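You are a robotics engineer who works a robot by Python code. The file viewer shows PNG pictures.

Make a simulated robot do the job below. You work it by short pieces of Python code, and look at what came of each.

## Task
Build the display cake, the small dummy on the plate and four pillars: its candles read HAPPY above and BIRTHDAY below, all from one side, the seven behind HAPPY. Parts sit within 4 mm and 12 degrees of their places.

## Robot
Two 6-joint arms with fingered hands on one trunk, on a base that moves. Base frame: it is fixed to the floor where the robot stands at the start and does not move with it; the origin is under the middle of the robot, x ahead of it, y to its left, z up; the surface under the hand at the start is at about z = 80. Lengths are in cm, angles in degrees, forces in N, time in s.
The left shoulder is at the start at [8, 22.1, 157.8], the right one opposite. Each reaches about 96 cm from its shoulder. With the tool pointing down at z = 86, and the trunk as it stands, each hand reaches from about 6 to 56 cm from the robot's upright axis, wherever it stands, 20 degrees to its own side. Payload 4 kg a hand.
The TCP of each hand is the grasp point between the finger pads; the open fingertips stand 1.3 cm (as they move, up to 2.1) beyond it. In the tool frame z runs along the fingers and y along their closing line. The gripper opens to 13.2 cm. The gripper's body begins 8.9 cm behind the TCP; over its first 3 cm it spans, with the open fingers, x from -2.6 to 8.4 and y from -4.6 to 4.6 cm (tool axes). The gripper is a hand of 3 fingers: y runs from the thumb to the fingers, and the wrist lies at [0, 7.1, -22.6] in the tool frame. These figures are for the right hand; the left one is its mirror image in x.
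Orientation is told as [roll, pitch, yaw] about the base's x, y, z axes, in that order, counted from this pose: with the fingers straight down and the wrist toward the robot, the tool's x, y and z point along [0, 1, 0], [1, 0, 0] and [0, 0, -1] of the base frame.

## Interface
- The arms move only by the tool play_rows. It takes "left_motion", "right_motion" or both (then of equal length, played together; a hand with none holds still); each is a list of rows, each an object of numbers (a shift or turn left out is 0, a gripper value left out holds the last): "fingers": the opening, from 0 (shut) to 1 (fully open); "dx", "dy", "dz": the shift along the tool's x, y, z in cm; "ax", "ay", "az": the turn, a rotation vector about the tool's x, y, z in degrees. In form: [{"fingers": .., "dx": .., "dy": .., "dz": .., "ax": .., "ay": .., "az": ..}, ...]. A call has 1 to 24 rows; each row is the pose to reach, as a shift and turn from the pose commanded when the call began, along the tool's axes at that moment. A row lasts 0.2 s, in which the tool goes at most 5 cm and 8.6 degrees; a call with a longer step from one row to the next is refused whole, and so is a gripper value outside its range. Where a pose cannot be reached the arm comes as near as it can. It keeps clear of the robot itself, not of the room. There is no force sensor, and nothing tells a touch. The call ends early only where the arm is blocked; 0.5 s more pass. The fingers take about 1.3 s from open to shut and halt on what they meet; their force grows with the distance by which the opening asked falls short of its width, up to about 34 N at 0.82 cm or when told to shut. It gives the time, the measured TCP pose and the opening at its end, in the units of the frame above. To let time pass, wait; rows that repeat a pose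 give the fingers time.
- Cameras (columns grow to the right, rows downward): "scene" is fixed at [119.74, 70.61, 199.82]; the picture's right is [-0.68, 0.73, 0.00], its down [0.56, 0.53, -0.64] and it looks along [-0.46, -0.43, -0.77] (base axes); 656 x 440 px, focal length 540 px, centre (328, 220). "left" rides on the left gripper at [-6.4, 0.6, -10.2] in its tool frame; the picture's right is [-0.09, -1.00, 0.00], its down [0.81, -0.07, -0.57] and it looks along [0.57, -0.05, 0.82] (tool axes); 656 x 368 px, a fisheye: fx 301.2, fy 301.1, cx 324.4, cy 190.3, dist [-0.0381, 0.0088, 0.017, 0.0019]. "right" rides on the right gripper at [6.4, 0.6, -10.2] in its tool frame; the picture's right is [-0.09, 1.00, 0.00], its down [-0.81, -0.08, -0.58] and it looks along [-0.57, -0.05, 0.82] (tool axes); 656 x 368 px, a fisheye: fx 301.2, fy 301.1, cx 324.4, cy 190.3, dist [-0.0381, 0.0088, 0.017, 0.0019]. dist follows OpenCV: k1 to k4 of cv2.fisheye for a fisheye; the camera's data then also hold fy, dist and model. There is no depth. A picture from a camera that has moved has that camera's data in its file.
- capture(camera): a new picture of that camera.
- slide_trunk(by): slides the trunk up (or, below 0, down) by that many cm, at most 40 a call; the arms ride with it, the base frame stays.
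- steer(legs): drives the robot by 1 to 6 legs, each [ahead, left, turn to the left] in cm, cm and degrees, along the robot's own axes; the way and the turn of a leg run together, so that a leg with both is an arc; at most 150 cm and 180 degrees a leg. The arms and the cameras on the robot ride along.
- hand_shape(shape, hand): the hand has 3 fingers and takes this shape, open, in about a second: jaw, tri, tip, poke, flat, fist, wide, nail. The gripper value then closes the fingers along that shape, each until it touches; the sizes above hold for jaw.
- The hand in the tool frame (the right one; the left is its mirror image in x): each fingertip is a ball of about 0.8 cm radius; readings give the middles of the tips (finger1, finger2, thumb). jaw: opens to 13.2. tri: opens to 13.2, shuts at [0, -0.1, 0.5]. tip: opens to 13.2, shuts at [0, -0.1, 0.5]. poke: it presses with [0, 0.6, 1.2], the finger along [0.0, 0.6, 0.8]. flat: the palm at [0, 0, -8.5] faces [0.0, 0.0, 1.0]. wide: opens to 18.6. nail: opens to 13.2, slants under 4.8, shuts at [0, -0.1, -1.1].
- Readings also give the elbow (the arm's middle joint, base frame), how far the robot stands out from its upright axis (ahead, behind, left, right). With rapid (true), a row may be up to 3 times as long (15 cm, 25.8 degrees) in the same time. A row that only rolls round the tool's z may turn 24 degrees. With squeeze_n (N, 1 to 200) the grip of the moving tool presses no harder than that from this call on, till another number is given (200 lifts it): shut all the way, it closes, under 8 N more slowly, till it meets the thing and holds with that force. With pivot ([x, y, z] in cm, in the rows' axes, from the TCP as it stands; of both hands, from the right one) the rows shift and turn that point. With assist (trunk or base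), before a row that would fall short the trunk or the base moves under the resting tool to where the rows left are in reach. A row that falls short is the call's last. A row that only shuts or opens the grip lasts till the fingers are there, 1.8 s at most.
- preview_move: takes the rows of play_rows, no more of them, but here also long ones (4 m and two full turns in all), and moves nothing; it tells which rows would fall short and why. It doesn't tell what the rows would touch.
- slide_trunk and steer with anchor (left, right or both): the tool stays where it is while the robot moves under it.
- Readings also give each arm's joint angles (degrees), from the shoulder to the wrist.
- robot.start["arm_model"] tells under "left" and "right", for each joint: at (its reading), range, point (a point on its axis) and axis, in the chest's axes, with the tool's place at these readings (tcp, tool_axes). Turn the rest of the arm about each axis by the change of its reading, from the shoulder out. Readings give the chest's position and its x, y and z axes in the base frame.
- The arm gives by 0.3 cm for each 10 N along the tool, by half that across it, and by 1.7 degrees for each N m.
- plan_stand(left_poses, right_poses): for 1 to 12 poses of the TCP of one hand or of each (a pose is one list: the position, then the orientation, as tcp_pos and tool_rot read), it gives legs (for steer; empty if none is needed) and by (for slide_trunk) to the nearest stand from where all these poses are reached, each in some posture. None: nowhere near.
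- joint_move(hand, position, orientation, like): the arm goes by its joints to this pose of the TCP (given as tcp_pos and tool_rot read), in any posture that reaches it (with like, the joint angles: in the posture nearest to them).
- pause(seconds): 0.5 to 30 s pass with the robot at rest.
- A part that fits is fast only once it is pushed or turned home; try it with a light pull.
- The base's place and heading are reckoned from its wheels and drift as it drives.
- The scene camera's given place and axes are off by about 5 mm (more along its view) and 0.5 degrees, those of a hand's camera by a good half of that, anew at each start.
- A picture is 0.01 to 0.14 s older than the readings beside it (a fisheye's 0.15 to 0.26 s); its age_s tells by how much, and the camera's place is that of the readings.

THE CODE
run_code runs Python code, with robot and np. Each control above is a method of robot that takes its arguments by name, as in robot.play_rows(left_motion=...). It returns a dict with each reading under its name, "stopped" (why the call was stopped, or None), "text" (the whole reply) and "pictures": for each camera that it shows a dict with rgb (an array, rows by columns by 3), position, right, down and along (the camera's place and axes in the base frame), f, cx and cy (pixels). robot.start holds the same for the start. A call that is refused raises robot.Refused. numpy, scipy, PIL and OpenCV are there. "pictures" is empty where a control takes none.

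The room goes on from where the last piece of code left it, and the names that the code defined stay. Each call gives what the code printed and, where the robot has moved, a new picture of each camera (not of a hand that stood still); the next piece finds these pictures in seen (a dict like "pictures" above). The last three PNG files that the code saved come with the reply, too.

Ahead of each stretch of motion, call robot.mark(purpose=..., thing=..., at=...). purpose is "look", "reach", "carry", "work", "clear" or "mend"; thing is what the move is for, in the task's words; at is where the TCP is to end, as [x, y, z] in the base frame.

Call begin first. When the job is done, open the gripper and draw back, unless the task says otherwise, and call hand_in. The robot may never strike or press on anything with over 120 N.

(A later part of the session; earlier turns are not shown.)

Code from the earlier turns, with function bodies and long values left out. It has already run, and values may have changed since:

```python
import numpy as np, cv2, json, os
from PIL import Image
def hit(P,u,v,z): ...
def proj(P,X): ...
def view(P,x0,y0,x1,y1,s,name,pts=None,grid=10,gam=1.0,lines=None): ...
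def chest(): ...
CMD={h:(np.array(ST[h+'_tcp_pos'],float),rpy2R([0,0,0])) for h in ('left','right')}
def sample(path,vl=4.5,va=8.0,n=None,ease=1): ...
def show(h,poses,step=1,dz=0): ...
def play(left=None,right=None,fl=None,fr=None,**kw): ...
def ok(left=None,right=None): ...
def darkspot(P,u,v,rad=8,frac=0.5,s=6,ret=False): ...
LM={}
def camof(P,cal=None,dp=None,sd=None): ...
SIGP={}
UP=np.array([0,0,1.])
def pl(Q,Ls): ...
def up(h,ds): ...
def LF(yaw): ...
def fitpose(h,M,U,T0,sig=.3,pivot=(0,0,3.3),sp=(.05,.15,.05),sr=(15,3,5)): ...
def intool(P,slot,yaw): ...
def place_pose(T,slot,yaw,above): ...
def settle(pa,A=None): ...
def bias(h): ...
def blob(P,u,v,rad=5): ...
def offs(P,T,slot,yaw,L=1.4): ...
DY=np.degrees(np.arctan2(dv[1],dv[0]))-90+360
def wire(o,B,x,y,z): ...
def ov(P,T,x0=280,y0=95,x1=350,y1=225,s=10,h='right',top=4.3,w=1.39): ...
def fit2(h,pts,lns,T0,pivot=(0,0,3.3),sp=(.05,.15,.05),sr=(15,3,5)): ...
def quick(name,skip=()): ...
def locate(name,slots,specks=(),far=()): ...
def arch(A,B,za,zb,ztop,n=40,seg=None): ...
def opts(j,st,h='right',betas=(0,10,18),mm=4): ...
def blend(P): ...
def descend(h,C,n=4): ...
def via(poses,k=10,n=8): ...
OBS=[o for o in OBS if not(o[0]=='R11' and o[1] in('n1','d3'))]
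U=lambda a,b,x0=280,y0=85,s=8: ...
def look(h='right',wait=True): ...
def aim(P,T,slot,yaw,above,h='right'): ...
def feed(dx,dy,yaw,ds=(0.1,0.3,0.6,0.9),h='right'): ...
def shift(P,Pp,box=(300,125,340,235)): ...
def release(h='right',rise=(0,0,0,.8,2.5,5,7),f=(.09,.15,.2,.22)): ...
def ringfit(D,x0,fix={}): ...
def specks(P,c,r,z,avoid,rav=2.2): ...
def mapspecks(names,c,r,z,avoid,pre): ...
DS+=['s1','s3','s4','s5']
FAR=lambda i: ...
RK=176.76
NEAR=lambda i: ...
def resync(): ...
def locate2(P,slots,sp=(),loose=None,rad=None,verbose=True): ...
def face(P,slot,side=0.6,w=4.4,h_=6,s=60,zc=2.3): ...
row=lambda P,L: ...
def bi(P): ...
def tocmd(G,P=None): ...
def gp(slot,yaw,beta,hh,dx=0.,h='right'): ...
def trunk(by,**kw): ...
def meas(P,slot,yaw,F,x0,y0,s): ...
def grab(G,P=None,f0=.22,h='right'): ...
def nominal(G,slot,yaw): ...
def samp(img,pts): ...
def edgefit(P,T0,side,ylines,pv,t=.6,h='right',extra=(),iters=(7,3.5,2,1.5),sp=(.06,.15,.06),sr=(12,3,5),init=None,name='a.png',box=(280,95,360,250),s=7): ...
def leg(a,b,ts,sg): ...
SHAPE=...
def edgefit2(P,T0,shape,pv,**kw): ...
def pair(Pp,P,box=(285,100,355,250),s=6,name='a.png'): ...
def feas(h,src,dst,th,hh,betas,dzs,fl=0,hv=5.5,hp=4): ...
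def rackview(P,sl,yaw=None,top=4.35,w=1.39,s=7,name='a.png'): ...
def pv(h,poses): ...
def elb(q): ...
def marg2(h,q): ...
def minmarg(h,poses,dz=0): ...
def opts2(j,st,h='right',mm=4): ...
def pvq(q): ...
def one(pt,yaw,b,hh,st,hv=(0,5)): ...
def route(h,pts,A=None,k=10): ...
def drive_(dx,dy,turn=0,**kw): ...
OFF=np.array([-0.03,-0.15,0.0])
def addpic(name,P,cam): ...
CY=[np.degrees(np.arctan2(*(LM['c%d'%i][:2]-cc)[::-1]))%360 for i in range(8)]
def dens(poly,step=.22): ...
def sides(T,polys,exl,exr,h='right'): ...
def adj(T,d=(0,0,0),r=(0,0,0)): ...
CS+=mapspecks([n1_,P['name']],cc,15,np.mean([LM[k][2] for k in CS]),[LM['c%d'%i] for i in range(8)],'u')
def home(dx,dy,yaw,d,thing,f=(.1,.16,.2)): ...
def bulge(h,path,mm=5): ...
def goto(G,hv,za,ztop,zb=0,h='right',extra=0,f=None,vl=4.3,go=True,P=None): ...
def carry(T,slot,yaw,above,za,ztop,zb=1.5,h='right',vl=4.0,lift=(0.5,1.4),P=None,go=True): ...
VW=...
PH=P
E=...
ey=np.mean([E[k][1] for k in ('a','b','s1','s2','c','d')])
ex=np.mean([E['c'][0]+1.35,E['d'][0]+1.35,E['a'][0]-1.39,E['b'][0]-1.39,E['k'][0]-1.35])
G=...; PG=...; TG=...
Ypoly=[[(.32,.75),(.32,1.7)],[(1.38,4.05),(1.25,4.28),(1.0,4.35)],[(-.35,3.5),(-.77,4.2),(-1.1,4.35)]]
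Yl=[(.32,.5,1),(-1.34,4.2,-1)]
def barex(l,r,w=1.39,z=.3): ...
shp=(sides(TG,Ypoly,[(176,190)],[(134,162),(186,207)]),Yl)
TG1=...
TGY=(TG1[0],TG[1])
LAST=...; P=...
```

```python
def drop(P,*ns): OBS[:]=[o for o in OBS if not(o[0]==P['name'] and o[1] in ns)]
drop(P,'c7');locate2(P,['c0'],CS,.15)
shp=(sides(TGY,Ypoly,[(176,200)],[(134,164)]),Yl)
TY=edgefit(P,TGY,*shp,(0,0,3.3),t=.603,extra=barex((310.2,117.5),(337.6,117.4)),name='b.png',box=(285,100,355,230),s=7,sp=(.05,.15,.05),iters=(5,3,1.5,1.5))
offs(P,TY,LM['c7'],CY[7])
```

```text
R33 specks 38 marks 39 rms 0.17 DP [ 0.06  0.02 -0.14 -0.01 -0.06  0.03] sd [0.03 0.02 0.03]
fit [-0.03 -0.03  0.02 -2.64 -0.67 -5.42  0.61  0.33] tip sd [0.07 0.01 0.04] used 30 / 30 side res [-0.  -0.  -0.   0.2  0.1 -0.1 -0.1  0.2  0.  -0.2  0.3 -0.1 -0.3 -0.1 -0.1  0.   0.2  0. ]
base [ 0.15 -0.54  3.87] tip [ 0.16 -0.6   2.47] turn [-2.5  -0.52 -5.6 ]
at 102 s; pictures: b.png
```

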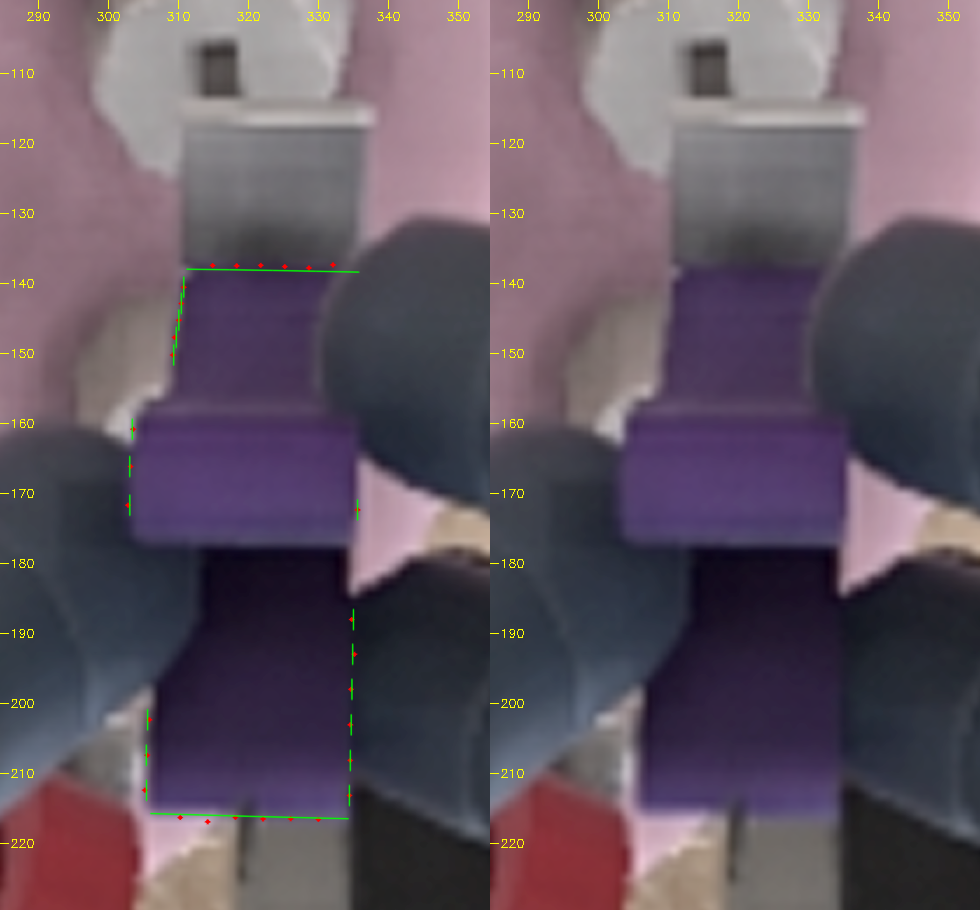

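```python
def insert(P,T,slot,yaw,slots,sp,box=(285,90,355,240)):
    global LAST
    aim(P,T,LM[slot],yaw,2.1)
    P1=look();locate2(P1,slots,sp,.12);LAST=P1;o,M=offs(P1,T,LM[slot],yaw);tip=o+M@[0,0,-1.5]
    if np.abs(tip[:2]).max()>.32 or abs(o[2]-2.1)>.35: print('too far off, stopping');pair(P,P1,box,6);return P1,None
    feed(-.62*tip[0],-.62*tip[1],yaw,np.array([0.05,.25,.55,.85,1.12])*(o[2]-.92)/1.12)
    P2=look();locate2(P2,slots,sp,.12);LAST=P2;o,M=offs(P2,T,LM[slot],yaw)
    Image.fromarray(np.hstack([view(x,*box,6,None,gam=.8) for x in (P,P1,P2)])).save('a.png');return P2,o
P,o=insert(P,TY,'c7',CY[7],[],CS)
```

```text
move [ 0.06  0.41 -1.77] [ 2.48 -0.59  5.6 ]
right t 103.5 at [47.1  33.63 97.2 ] [-4.6, 2.4, -109.6] err [-0.02 -0.25 -0.19] [0.01 0.01 0.05] gap 0.94 q [  7.  -4. 111.  43. -98. 113.] chest [3.44, 52.16, 150.79]
R34 specks 35 marks 35 rms 0.19 DP [ 0.11  0.02 -0.08  0.   -0.06  0.03] sd [0.03 0.02 0.03]
base [-0.07  0.19  2.03] tip [-0.06  0.19  0.63] turn [-0.2  -0.09  0.03]
right t 105.3 at [47.29 33.46 96.33] [-4.6, 2.4, -109.6] err [ 0.18 -0.29  0.04] [0.01 0.01 0.05] gap 0.95 q [  7.  -4. 109.  43. -97. 112.] chest [3.45, 52.15, 150.79]
R35 specks 35 marks 35 rms 0.16 DP [ 0.05  0.04 -0.14  0.07 -0.04 -0.04] sd [0.03 0.02 0.03]
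base [0.04 0.08 1.  ] tip [ 0.04  0.08 -0.4 ] turn [-0.17 -0.04 -0.03]
at 106 s; pictures: scene, right, a.png
```

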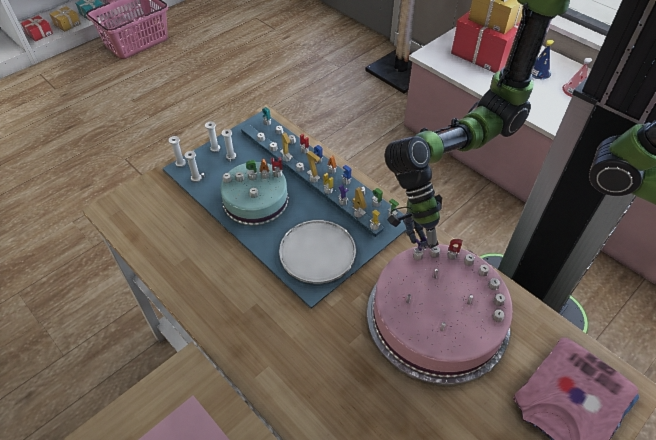

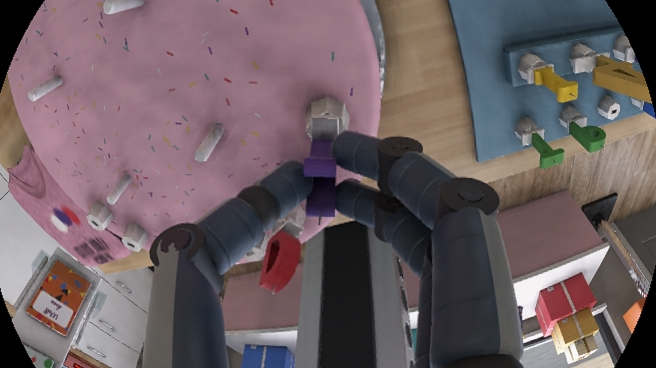

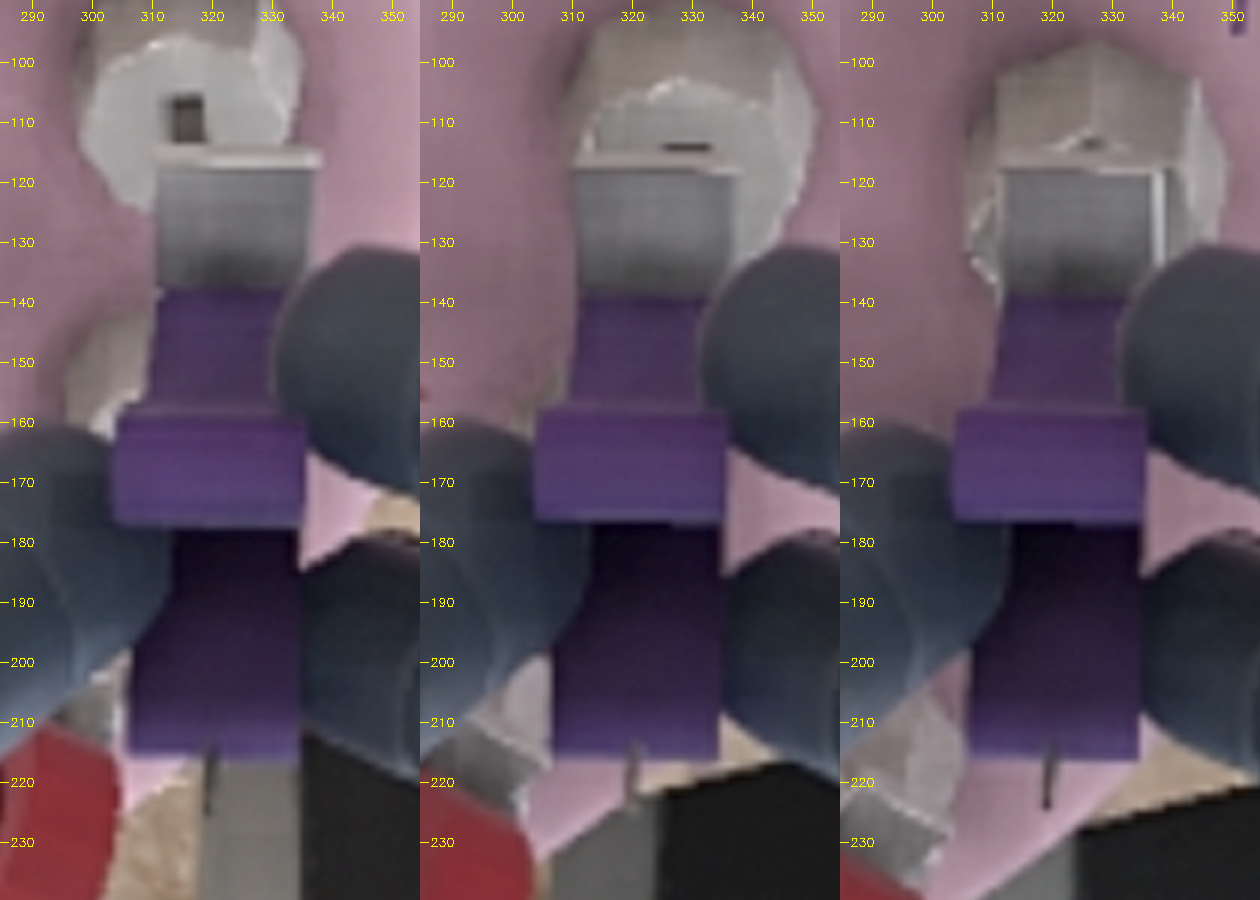

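```python
home(0,-0.04,CY[7],o[2]+.08,'candle Y')
RO=LF(RK)@[0,-.17,0]
G=gp(NEAR(5)+RO,RK,8,1.55,dx=0.03)
robot.mark(purpose='reach',thing='candle A',at=[float(x) for x in G[0]])
if goto(G,6.0,3.2,98.3,zb=6,f=.2,P=PH):
    P=look();VW=rackview(P,NEAR(5)+RO);print(proj(camof(P),FAR(3)),proj(camof(P),NEAR(7)),proj(camof(P),LM['d5']))
```

```text
right t 107.2 at [47.13 33.41 95.19] [-4.6, 2.4, -109.6] err [ 0.04 -0.31 -0.02] [0.01 0.01 0.05] gap 0.88 q [  7.  -4. 108.  43. -96. 111.] chest [3.41, 52.18, 150.8]
right t 108.7 at [47.21 33.36 94.99] [-4.6, 2.4, -109.6] err [ 0.12 -0.36 -0.22] [0.01 0.01 0.05] gap 2.82 q [  7.  -4. 108.  42. -95. 111.] chest [3.45, 52.15, 150.79]
bulge 0 margin 14.3
right 14 rows (14.4, 5) every row is in reach
right t 112.7 at [33.2  -8.68 90.88] [-8.2, -0.2, 176.4] err [-0.2  -0.36  0.05] [ 0.24  0.05 -0.09] gap 2.81 q [ 70.   9.  86.  39. -85. 116.] chest [3.33, 52.06, 150.7]
view origin 265 45 7
[166.51  39.15] [329.85 227.88] [-23.9  176.98]
at 113 s; pictures: scene, right, a.png
```

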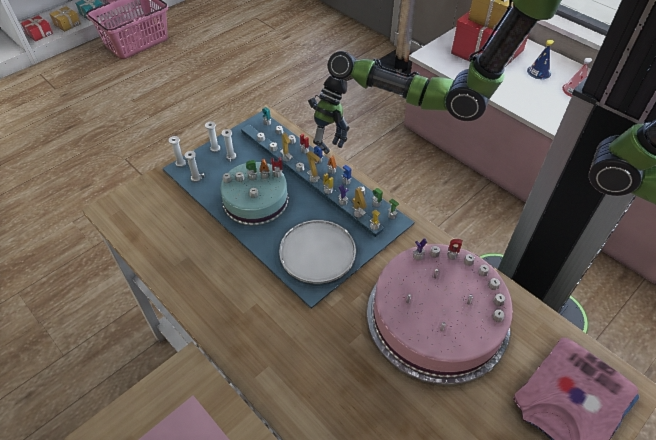

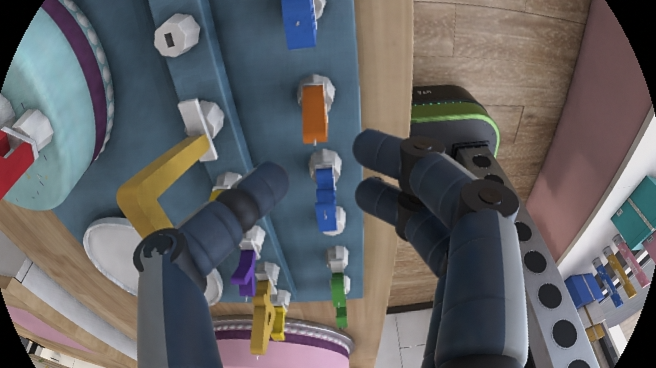

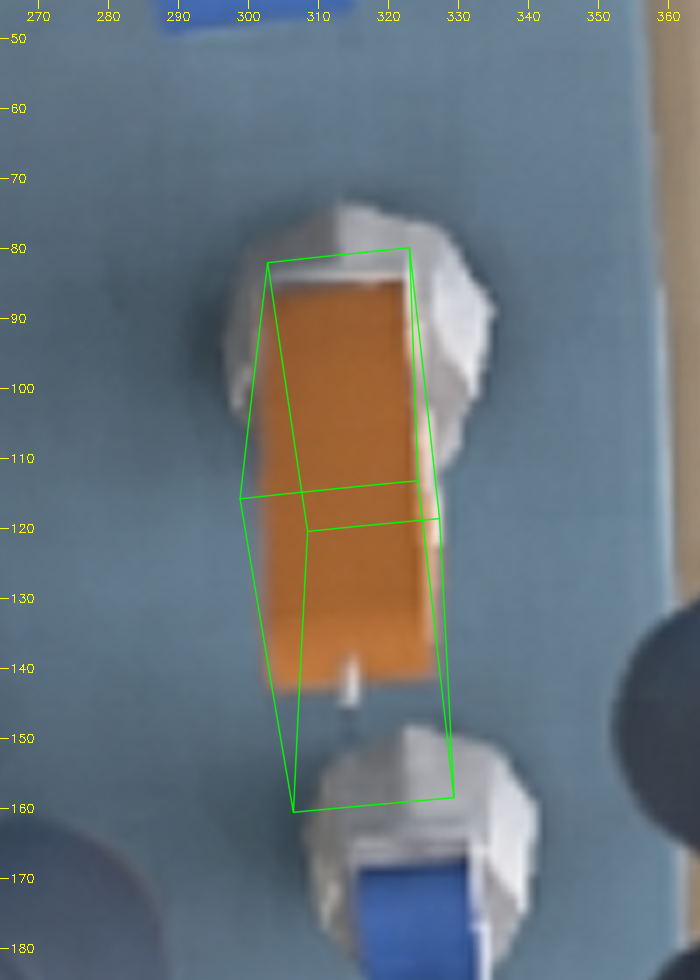

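```python
LAST=P;PH=P
E=meas(P,NEAR(5)+RO,RK,dict(a=((270,296),.55),b=((405,280),.55),c=((267,692),4.2),d=((434,679),4.2),k=((337,202),-1.65)),*VW)
ey=np.mean([E[k][1] for k in 'abcd']);ex=np.mean([E['a'][0]-1.38,E['b'][0]-1.38,E['c'][0]+.31,E['d'][0]+.31,E['k'][0]-1.33]);print(ex,ey)
def localmark(P,name,X):
    u=darkspot(P,*proj(camof(P),X),10);LM[name]=hit(camof(P),*u,X[2]);print(name,LM[name]-X)
localmark(P,'f3x',FAR(3))
if abs(ex)<.45 and abs(ey)<.45:
    sl=NEAR(5)+RO+LF(RK)@[ex,ey,0];G=gp(sl,RK,8,1.55,dx=.03)
    grab(G,f0=.2)
    PG=look(wait=False);SIGP[PG['name']]=np.array([.1,.1,.06,.1,.1,.1]);locate2(PG,['f3x']);TG=intool(PG,sl,RK);print(TG[0],nominal(G,sl,RK)[0])
    TG1=edgefit(PG,TG,*SHAPE['A'],(0,0,1.55),t=.61,name='b.png',sp=(.08,.15,.05),sr=(5,1,5),iters=(5,3,1.5,1.5))
    print(TG1[0]);TGA=(TG1[0],TG[1])
    robot.mark(purpose='carry',thing='candle A',at=[float(x) for x in LM['c6']+UP*2])
    if carry(TGA,LM['c6'],CY[6],4.2,14,100.6,zb=3,P=PH):
        P=look();locate2(P,[],CS,.15);LAST=P
        TA=edgefit(P,TGA,*SHAPE['A'],(0,0,1.55),t=.61,sp=(.05,.15,.05),sr=(12,3,4));offs(P,TA,LM['c6'],CY[6]);print(proj(camof(P),LM['c6']))
```

```text
a [1.29 0.58 0.55]
b [ 1.31 -0.57  0.55]
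c [-0.36  0.68  4.2 ]
d [-0.39 -0.57  4.2 ]
k [ 1.27  0.05 -1.65]
-0.06829240869303906 0.031147392962744824
f3x [-0.14  0.08  0.  ]
right t 115.7 at [33.65 -8.16 84.41] [-8.0, 0.0, 176.6] err [-0.08 -0.15 -0.27] [ 0.19  0.05 -0.14] gap 1.03 q [ 69.  10.  74.  41. -76. 109.] chest [3.32, 52.05, 150.7]
[[1.2, 1.26, 0.57], [-1.23, 1.27, 0.45], [-0.1, -1.2, 0.3]]
R37 specks 0 marks 1 rms 0.02 DP [ 0.09 -0.    0.03  0.   -0.03 -0.  ] sd [0.05 0.02 0.05]
[0.24 0.19 1.72] [ 0.19 -0.05  1.97]
fit [ 0.02  0.15  0.01 -2.43 -0.1   0.58  0.4   0.41] tip sd [0.06 0.04 0.03] used 29 / 30 side res [-0.2 -0.2 -0.3 -0.   0.1  0.1  0.2  0.1 -0.1 -0.  -0.2 -0.4 -0.5 -0.4  0.6  0.8  0.1  0.2]
[0.26 0.1  1.71]
bulge 0 margin 16.0
right 19 rows (16.0, 8) every row is in reach
right t 120.7 at [43.9  36.14 97.1 ] [-7.8, -0.2, -134.6] err [ 0.16 -0.24 -0.28] [-0.09  0.12 -0.01] gap 1.0 q [  2. -12. 119.  33. -83. 138.] chest [3.46, 52.28, 150.73]
R38 specks 42 marks 42 rms 0.13 DP [-0.    0.11 -0.02  0.06 -0.09  0.01] sd [0.03 0.02 0.03]
fit [-0.    0.03 -0.04  0.22 -1.24  1.33  0.19  0.01] tip sd [0.07 0.04 0.03] used 27 / 30 side res [-0.1 -0.1 -0.3  0.   0.1  0.3  0.  -0.1 -0.1 -0.4 -0.4 -0.1  0.1  0.1  0.2 -0.  -0.1 -0.1]
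base [0.17 0.39 3.92] tip [0.2  0.4  2.52] turn [ 0.2  -1.38  1.25]
[329.01 115.15]
at 121 s; pictures: scene, right, b.png, a.png
```

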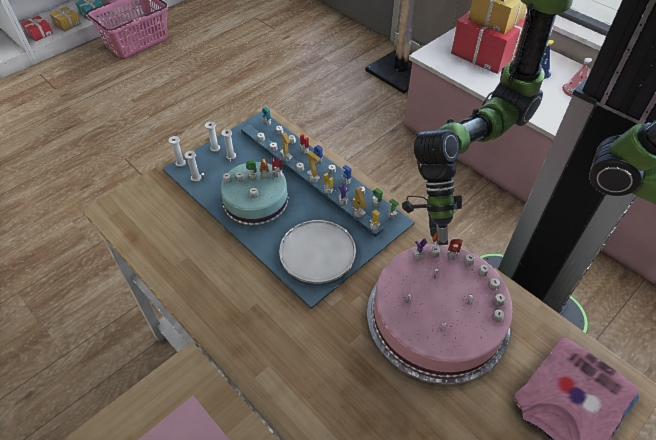

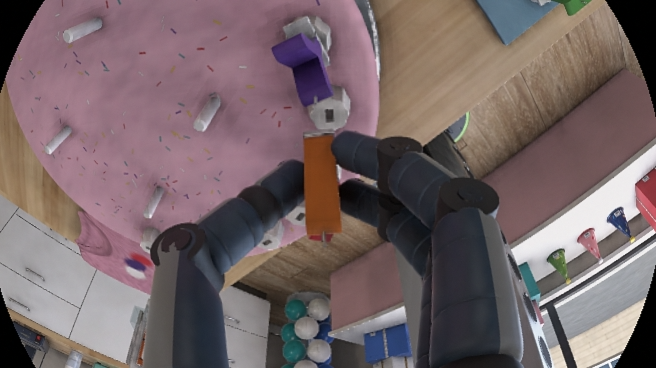

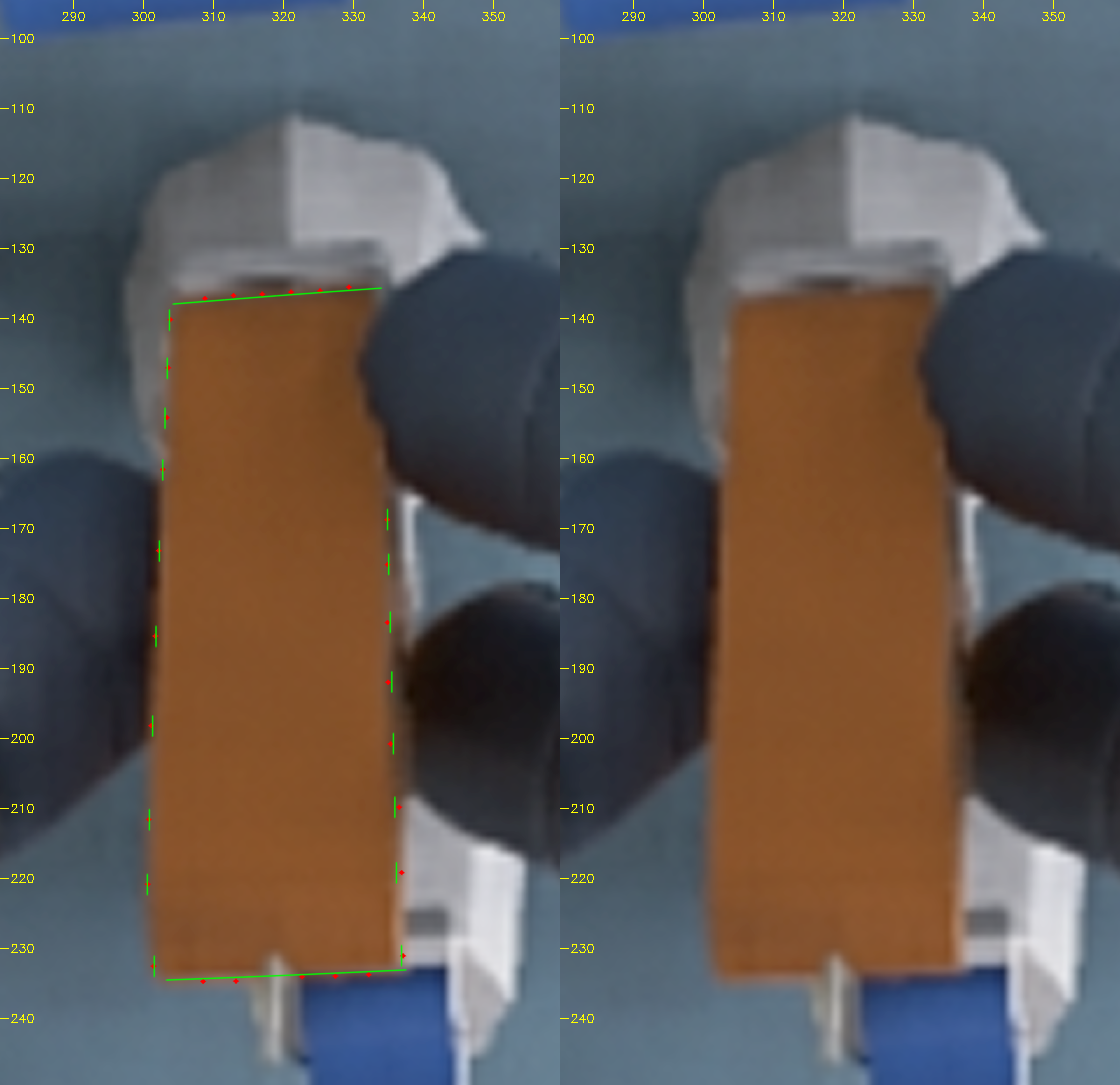

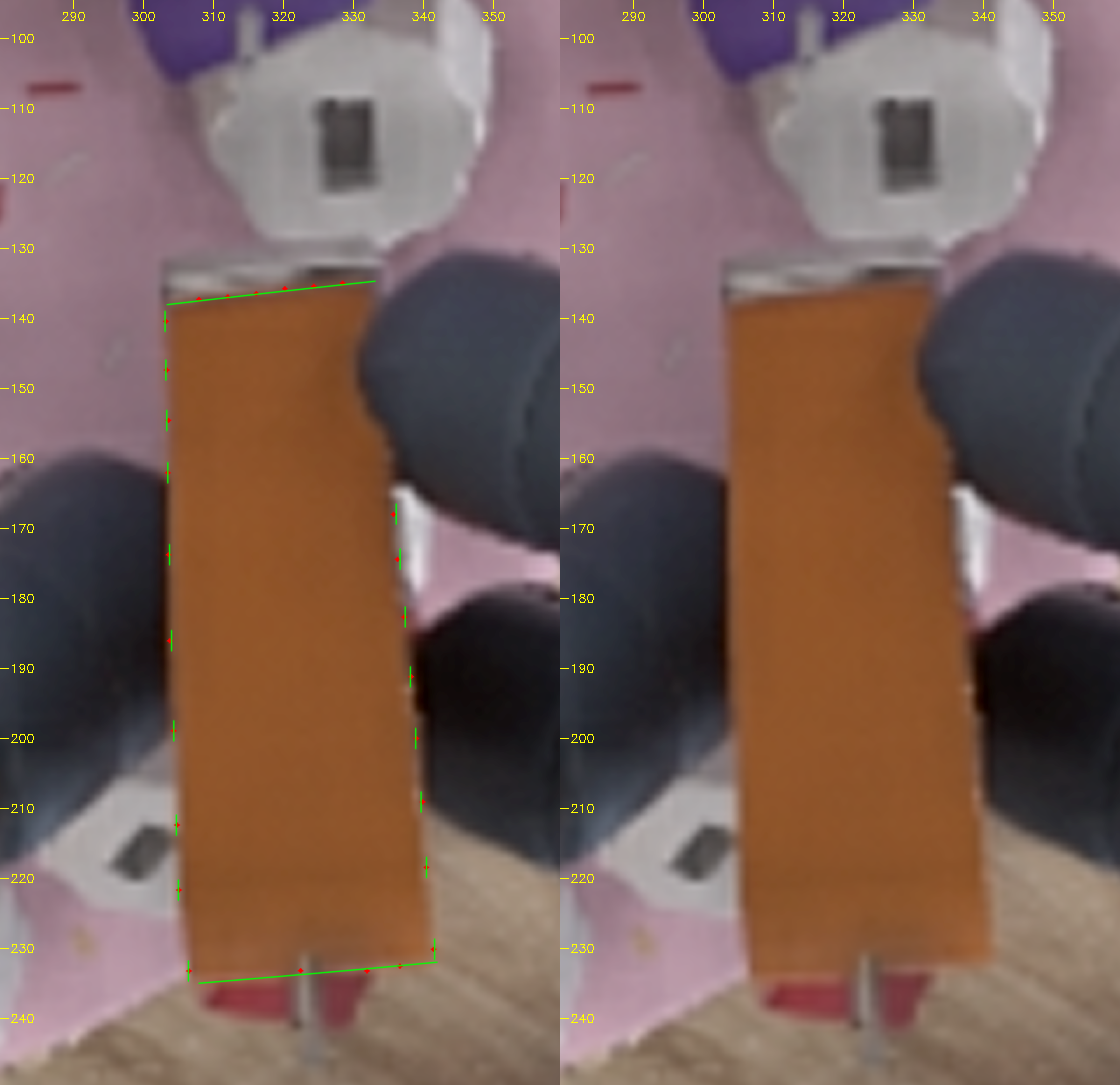

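```python
P,o=insert(P,TA,'c6',CY[6],[],CS,box=(285,95,355,250))
```

```text
move [-0.36 -0.19 -1.82] [ 0.82  1.13 -1.25]
right t 122.2 at [43.62 36.02 95.43] [-8.8, 0.0, -135.7] err [ 0.24 -0.17 -0.13] [-0.06 -0.44  0.14] gap 0.84 q [  2. -13. 116.  34. -81. 137.] chest [3.46, 52.28, 150.73]
R39 specks 43 marks 43 rms 0.15 DP [ 0.03  0.1   0.   -0.16 -0.25  0.03] sd [0.02 0.01 0.02]
base [ 0.05 -0.03  2.16] tip [ 0.05 -0.03  0.76] turn [ 0.24 -0.25  0.27]
right t 124.0 at [43.63 36.04 94.12] [-9.5, 0.0, -135.7] err [ 0.26 -0.18 -0.2 ] [0.44 0.05 0.14] gap 0.84 q [  3. -13. 114.  35. -79. 136.] chest [3.46, 52.28, 150.73]
R40 specks 37 marks 37 rms 0.14 DP [-0.05  0.01 -0.1   0.   -0.05  0.01] sd [0.02 0.01 0.02]
base [ 0.04 -0.01  0.87] tip [ 0.04 -0.   -0.53] turn [0.2  0.19 0.23]
at 124 s; pictures: scene, right, a.png
```

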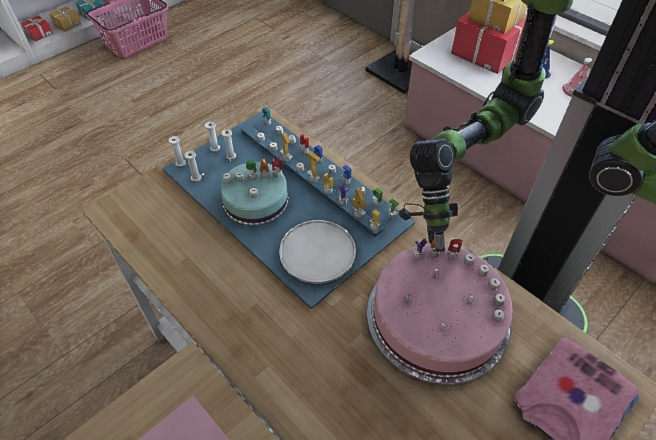

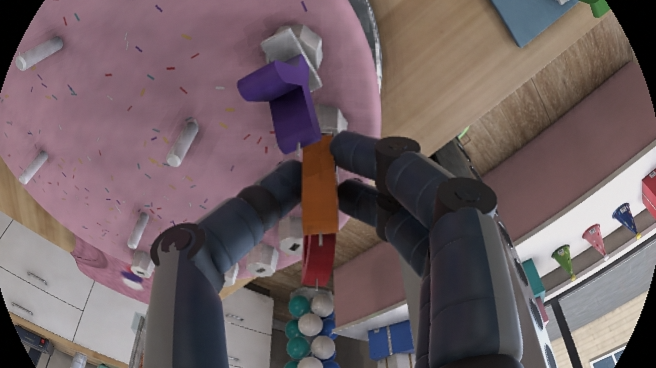

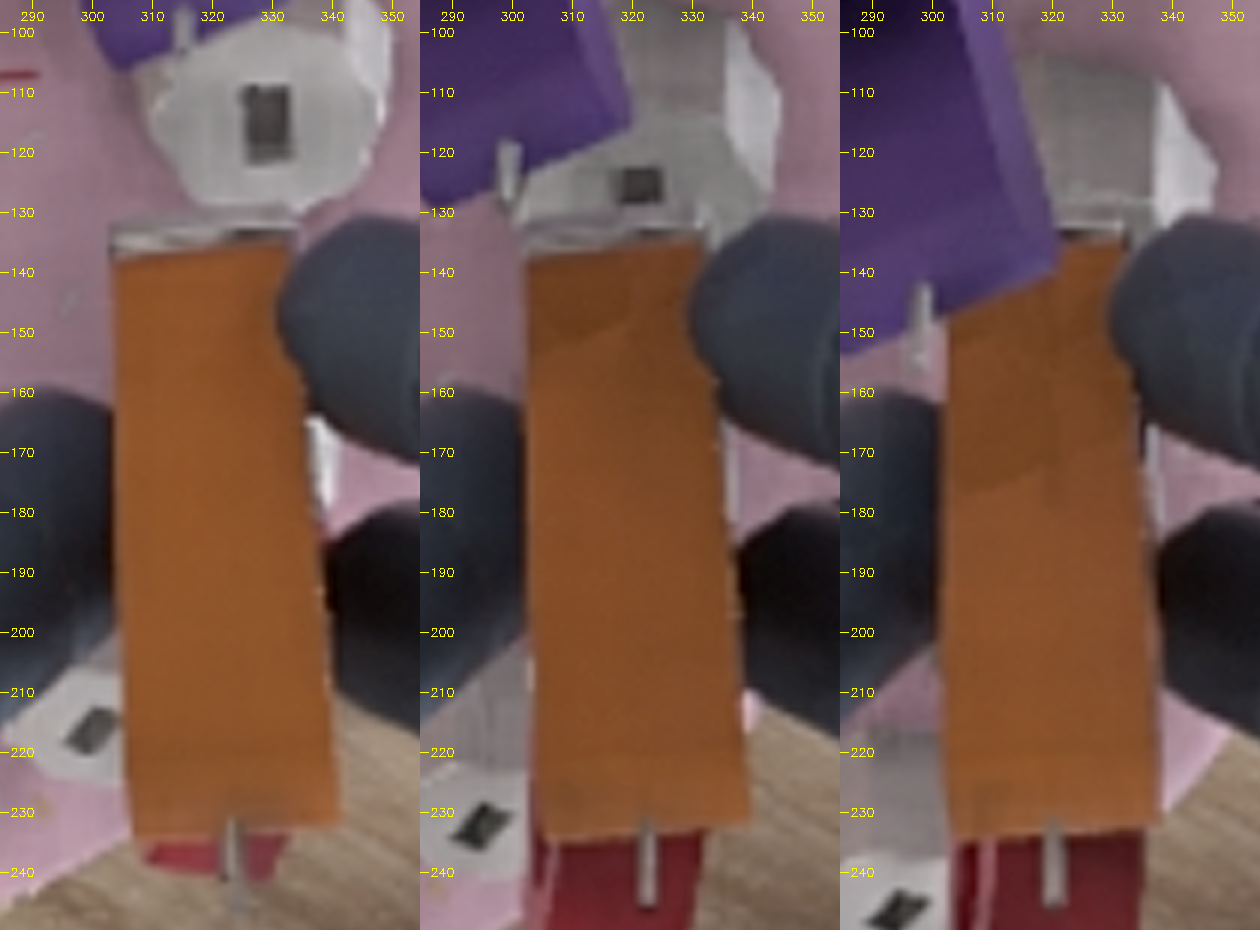

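```python
home(0,0,CY[6],o[2]+.08,'candle A')
RO=LF(RK)@[0,-.22,0]
G=gp(NEAR(8)+RO,RK,8,3.9,dx=-0.05)
robot.mark(purpose='reach',thing='candle P',at=[float(x) for x in G[0]])
if goto(G,4.6,5.5,99,zb=5,f=.19):
    P=look();VW=rackview(P,NEAR(8)+RO);print(proj(camof(P),NEAR(7)))
```

```text
right t 125.5 at [43.48 36.01 93.23] [-9.5, 0.0, -135.7] err [ 0.11 -0.21 -0.14] [0.44 0.05 0.14] gap 0.83 q [  3. -13. 113.  35. -78. 135.] chest [3.46, 52.29, 150.74]
right t 127.0 at [43.41 35.9  93.22] [-9.5, 0.0, -135.7] err [ 0.04 -0.32 -0.15] [0.44 0.05 0.14] gap 2.65 q [  3. -13. 113.  35. -78. 135.] chest [3.46, 52.28, 150.73]
bulge 0 margin 10.1
right 10 rows (10.3, 5) every row is in reach
right t 129.6 at [34.29 10.16 91.81] [-7.8, 0.0, 176.7] err [-0.03 -0.33 -0.05] [ 0.16 -0.03  0.11] gap 2.58 q [ 54. -16. 114.  36. -77. 130.] chest [3.43, 52.25, 150.74]
view origin 267 34 7
[303.11   0.21]
at 130 s; pictures: scene, right, a.png
```

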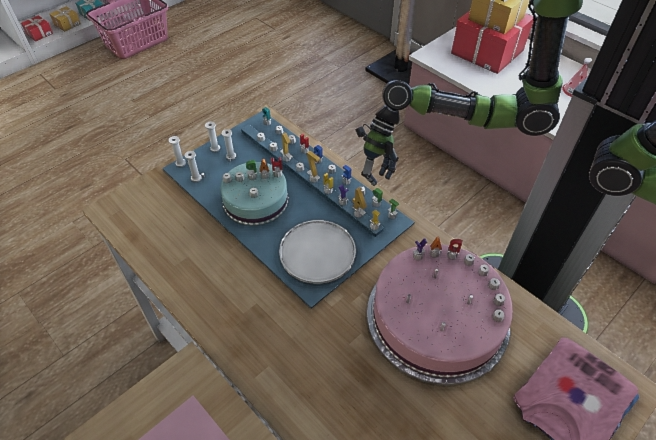

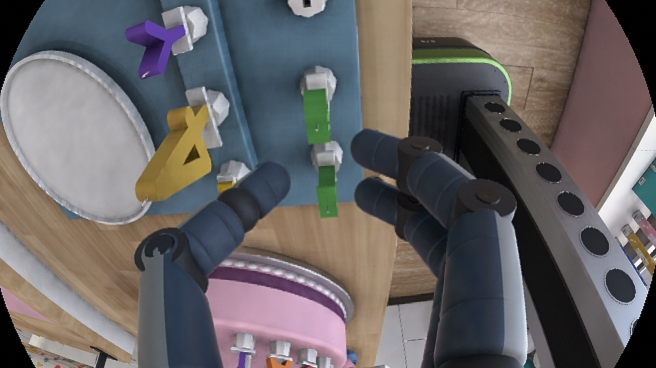

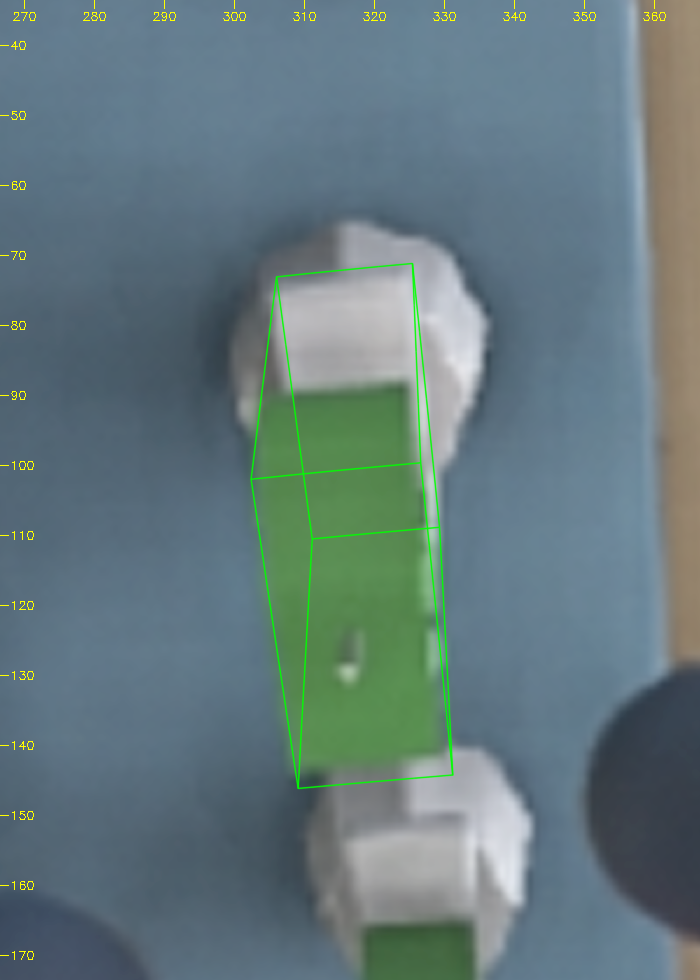

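```python
LAST=P;PH=P
E=meas(P,NEAR(8)+RO,RK,dict(a=((277,291),.3),b=((417,277),.3),s1=((263,394),2.5),s2=((409,381),2.5),c=((291,774),4.25),d=((439,757),4.25),k=((340,221),-1.65)),*VW)
ey=np.mean([E[k][1] for k in ('s1','s2','c','d')]);ex=np.mean([E['a'][0]-1.39,E['b'][0]-1.39,E['c'][0]+1.36,E['d'][0]+1.36,E['k'][0]-1.33]);print(ex,ey)
if abs(ex)<.45 and abs(ey)<.45:
    sl=NEAR(8)+RO+LF(RK)@[ex,ey,0];G=gp(sl,RK,8,3.95,dx=-.05)
    grab(G,f0=.19)
    PG=look(wait=False);TG=intool(PG,sl,RK);print(TG[0],nominal(G,sl,RK)[0],proj(camof(PG),NEAR(7)))
    view(PG,280,85,360,225,7,'b.png',gam=.8)
```

```text
a [1.35 0.6  0.3 ]
b [ 1.36 -0.66  0.3 ]
s1 [1.27 0.63 2.5 ]
s2 [ 1.26 -0.55  2.5 ]
c [-1.32  0.67  4.25]
d [-1.28 -0.53  4.25]
k [ 1.32  0.07 -1.65]
0.009101996686551806 0.05625571322531067
right t 132.5 at [34.64 10.22 87.05] [-8.1, -0.2, 176.6] err [ 0.11 -0.32 -0.05] [ 0.1   0.02 -0.08] gap 0.85 q [ 54. -16. 105.  37. -71. 125.] chest [3.44, 52.24, 150.73]
[[1.16, 1.27, 0.51], [-1.2, 1.21, 0.44], [0.01, -1.33, 0.35]]
[ 0.49 -0.07  4.26] [ 0.6  -0.05  4.33] [301.07  11.16]
at 133 s; pictures: scene, right, b.png
```

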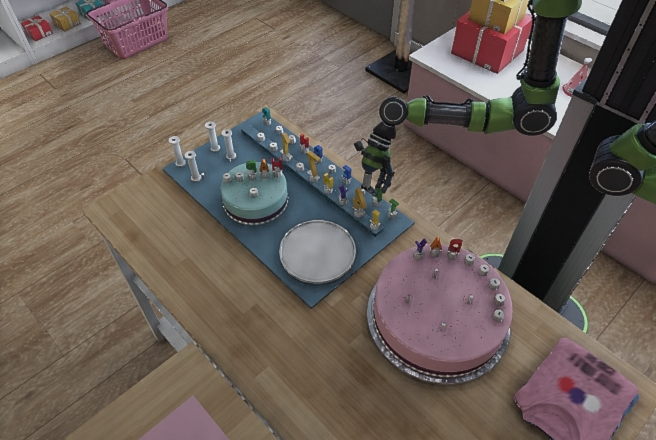

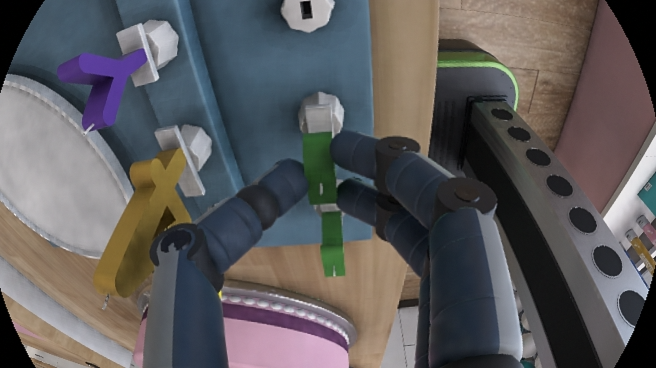

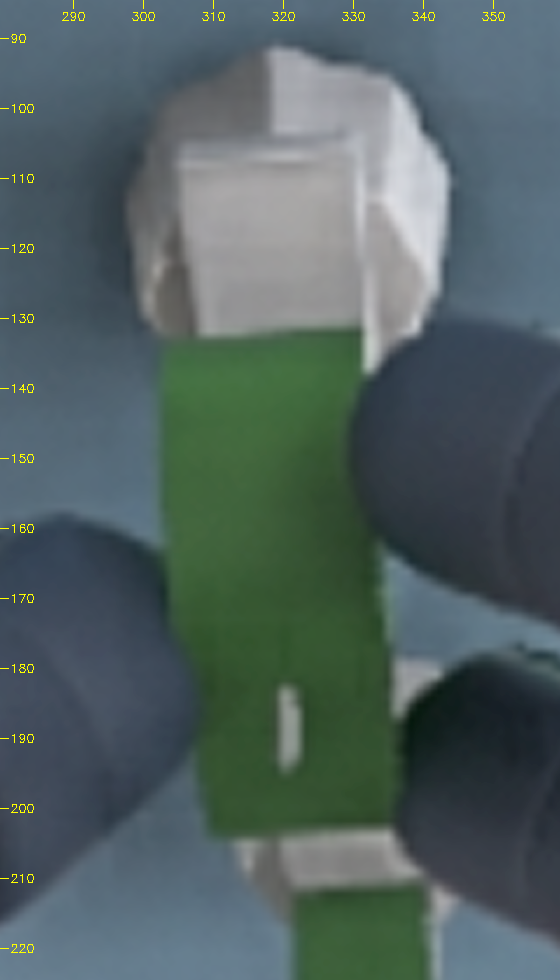

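```python
Ppoly=[[(1.36,2.85),(1.36,3.3),(1.1,3.85),(.6,4.25),(0,4.37),(-1.1,4.38)]];Pl=[(1.28,2.52,1),(-1.36,4.25,-1)]
shp=(sides(TG,Ppoly,[(161,196)],[(137,166),(185,210)]),Pl)
TG1=edgefit(PG,TG,*shp,(0,0,3.9),t=.603,extra=barex((305.3,108),(330.8,106.5)),name='b.png',box=(285,95,355,215),s=7,sp=(.1,.15,.05),sr=(5,1,5),iters=(5,3,1.5,1.5))
print(TG1[0]);TGP=(TG1[0],TG[1]);PGP=PG
drive=np.array([-0.6,-20.0,0])
Hh=tocmd(place_pose(TGP,LM['d3'],DY,7.0),PH);Hh=(Hh[0]-drive,Hh[1]);A=CMD['right'];A1=(A[0]+UP*1.4,A[1])
pa=up('right',[.5,1.4])+sample(arch(A1,Hh,12.3,0,101.2),4.2,8);show('right',pa,2)
robot.mark(purpose='carry',thing='candle P',at=[float(x) for x in LM['d3']+UP*4.3])
if ok(right=pa):
    play(right=pa);drive_(*drive[:2])
    P=look();view(P,0,0,656,368,2.2,'a.png',grid=50,pts=[proj(camof(P),LM[n_]) for n_ in ['d3','d4','d5','f0','f1','n1','p0']+DS])
```

```text
fit [ 0.09 -0.04  0.01 -0.32  0.64  0.27 -0.22 -1.26] tip sd [0.07 0.03 0.04] used 25 / 25 side res [ 0.3 -0.1  0.1 -0.1  0.   0.1  0.3  0.2  0.7  0.4 -0.1  0.1  0.1]
[ 0.53 -0.01  4.25]
0 [34.53 10.54 87.6 ] [ -8.  -0. 177.] (array([ 53., -16., 106.,  36., -71., 127.]), np.float64(41.0))
2 [34.53 10.54 90.53] [ -8.  -0. 177.] (array([ 53., -16., 111.,  35., -75., 130.]), np.float64(35.9))
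4 [34.53 10.54 98.65] [ -8.  -0. 177.] (array([ 53., -15., 124.,  34., -86., 138.]), np.float64(23.3))
6 [ 40.2    8.05 101.2 ] [  -8.   -0. -171.] (array([ 48.,  -3., 117.,  37., -95., 135.]), np.float64(20.2))
8 [ 47.22   4.96 101.2 ] [  -8.   -0. -155.] (array([ 44.,  11., 101.,  40., -99., 125.]), np.float64(15.8))
10 [ 54.24   1.86 101.2 ] [  -8.   -0. -140.] (array([  41.,   25.,   80.,   41., -102.,  112.]), np.float64(13.0))
12 [ 59.5   -0.46 100.95] [  -8.   -0. -128.] (array([  39.,   38.,   59.,   40., -102.,   99.]), np.float64(13.5))
right 13 rows (12.9, 11) every row is in reach
right t 136.1 at [ 59.64  -0.77 100.79] [-8.3, -0.4, -128.3] err [ 0.14 -0.31 -0.16] [-0.02  0.1  -0.02] gap 0.95 q [  39.   37.   59.   41. -102.   99.] chest [3.65, 52.08, 150.72]
t 138.4 base [2.51, 32.29, -0.8] [ 58.54 -21.4  100.84] [11.31 74.94 96.17]
at 139 s; pictures: scene, right, left, b.png, a.png
```

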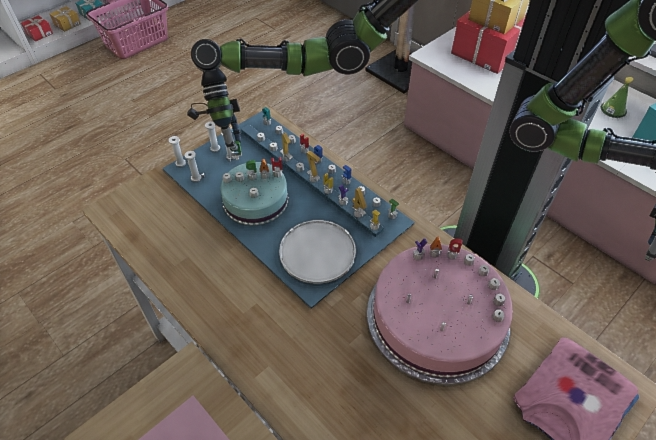

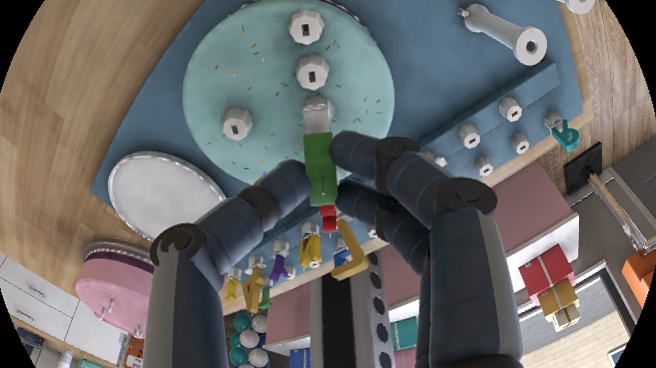

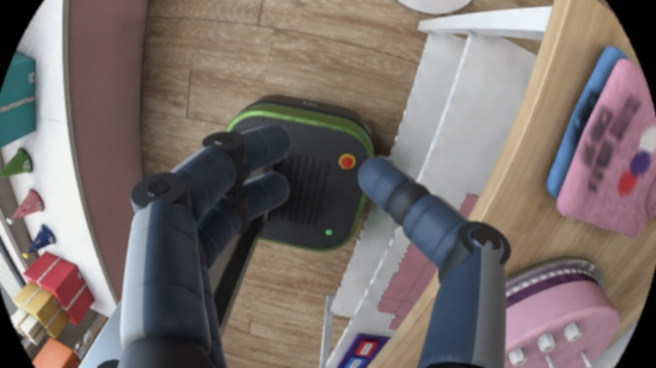

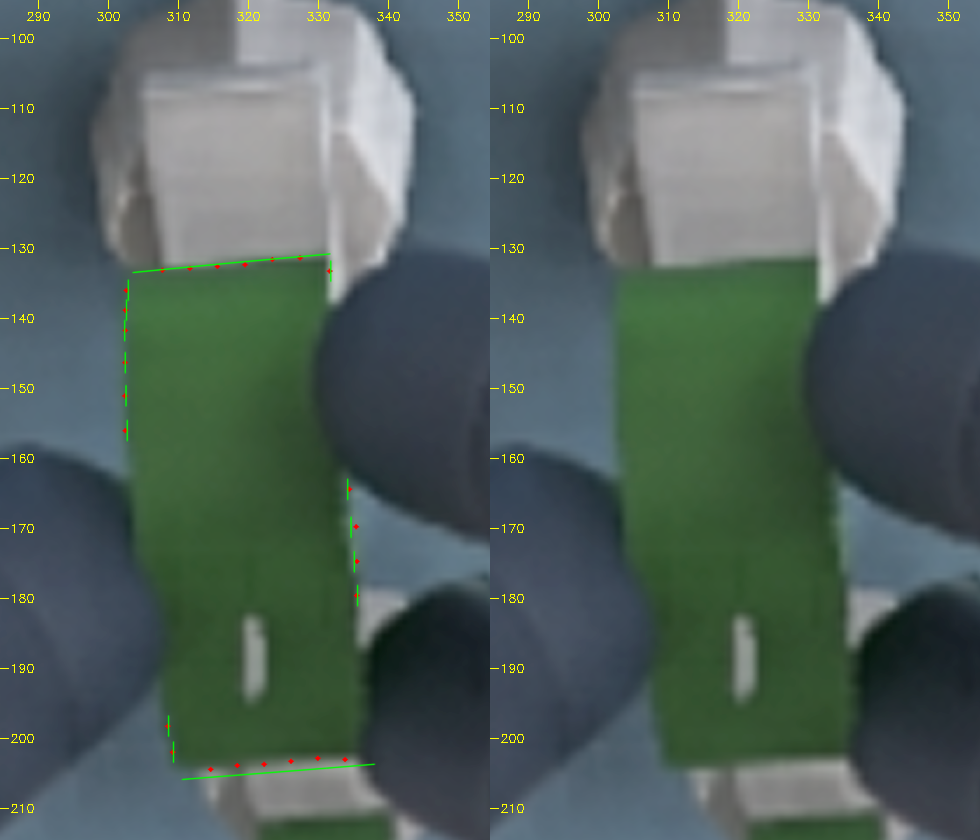

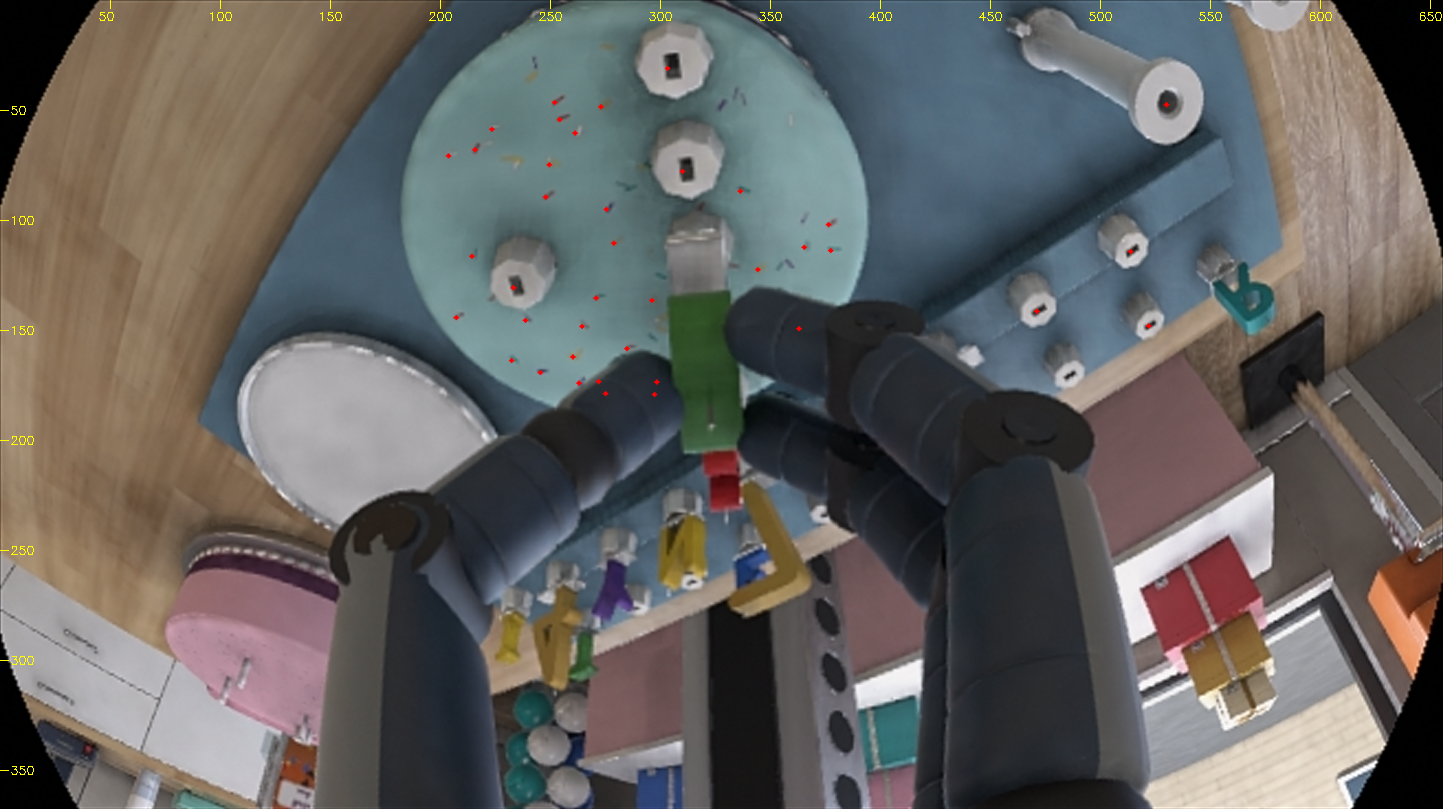

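```python
import inspect
r=locate2(P,['d3','d4','d5','f0','f1','n1'],DS,.25); LAST=P
print(r)
print(P.keys())
```

```text
R43 specks 18 marks 24 rms 0.22 DP [ 0.06  0.15  0.03 -0.    0.01  0.03] sd [0.04 0.04 0.04]
None
dict_keys(['position', 'right', 'down', 'along', 'f', 'cx', 'cy', 'fy', 'dist', 'model', 'age_s', 'rgb', 'f32', 'o', 'cam', 'name', 'stand', 'tcp', 'cmd', 'tips', 'Rc', 'blended', 'off'])
at 139 s; pictures: none, as the robot has not moved
```

```python
print(OFF if 'OFF' in globals() else None)
view(P,280,95,360,250,7,'a.png',gam=.8)
Image.fromarray(P['rgb']).resize((1312,736)).save('b.png')
```

```text
[-0.03 -0.15  0.  ]
at 139 s; pictures: a.png, b.png
```

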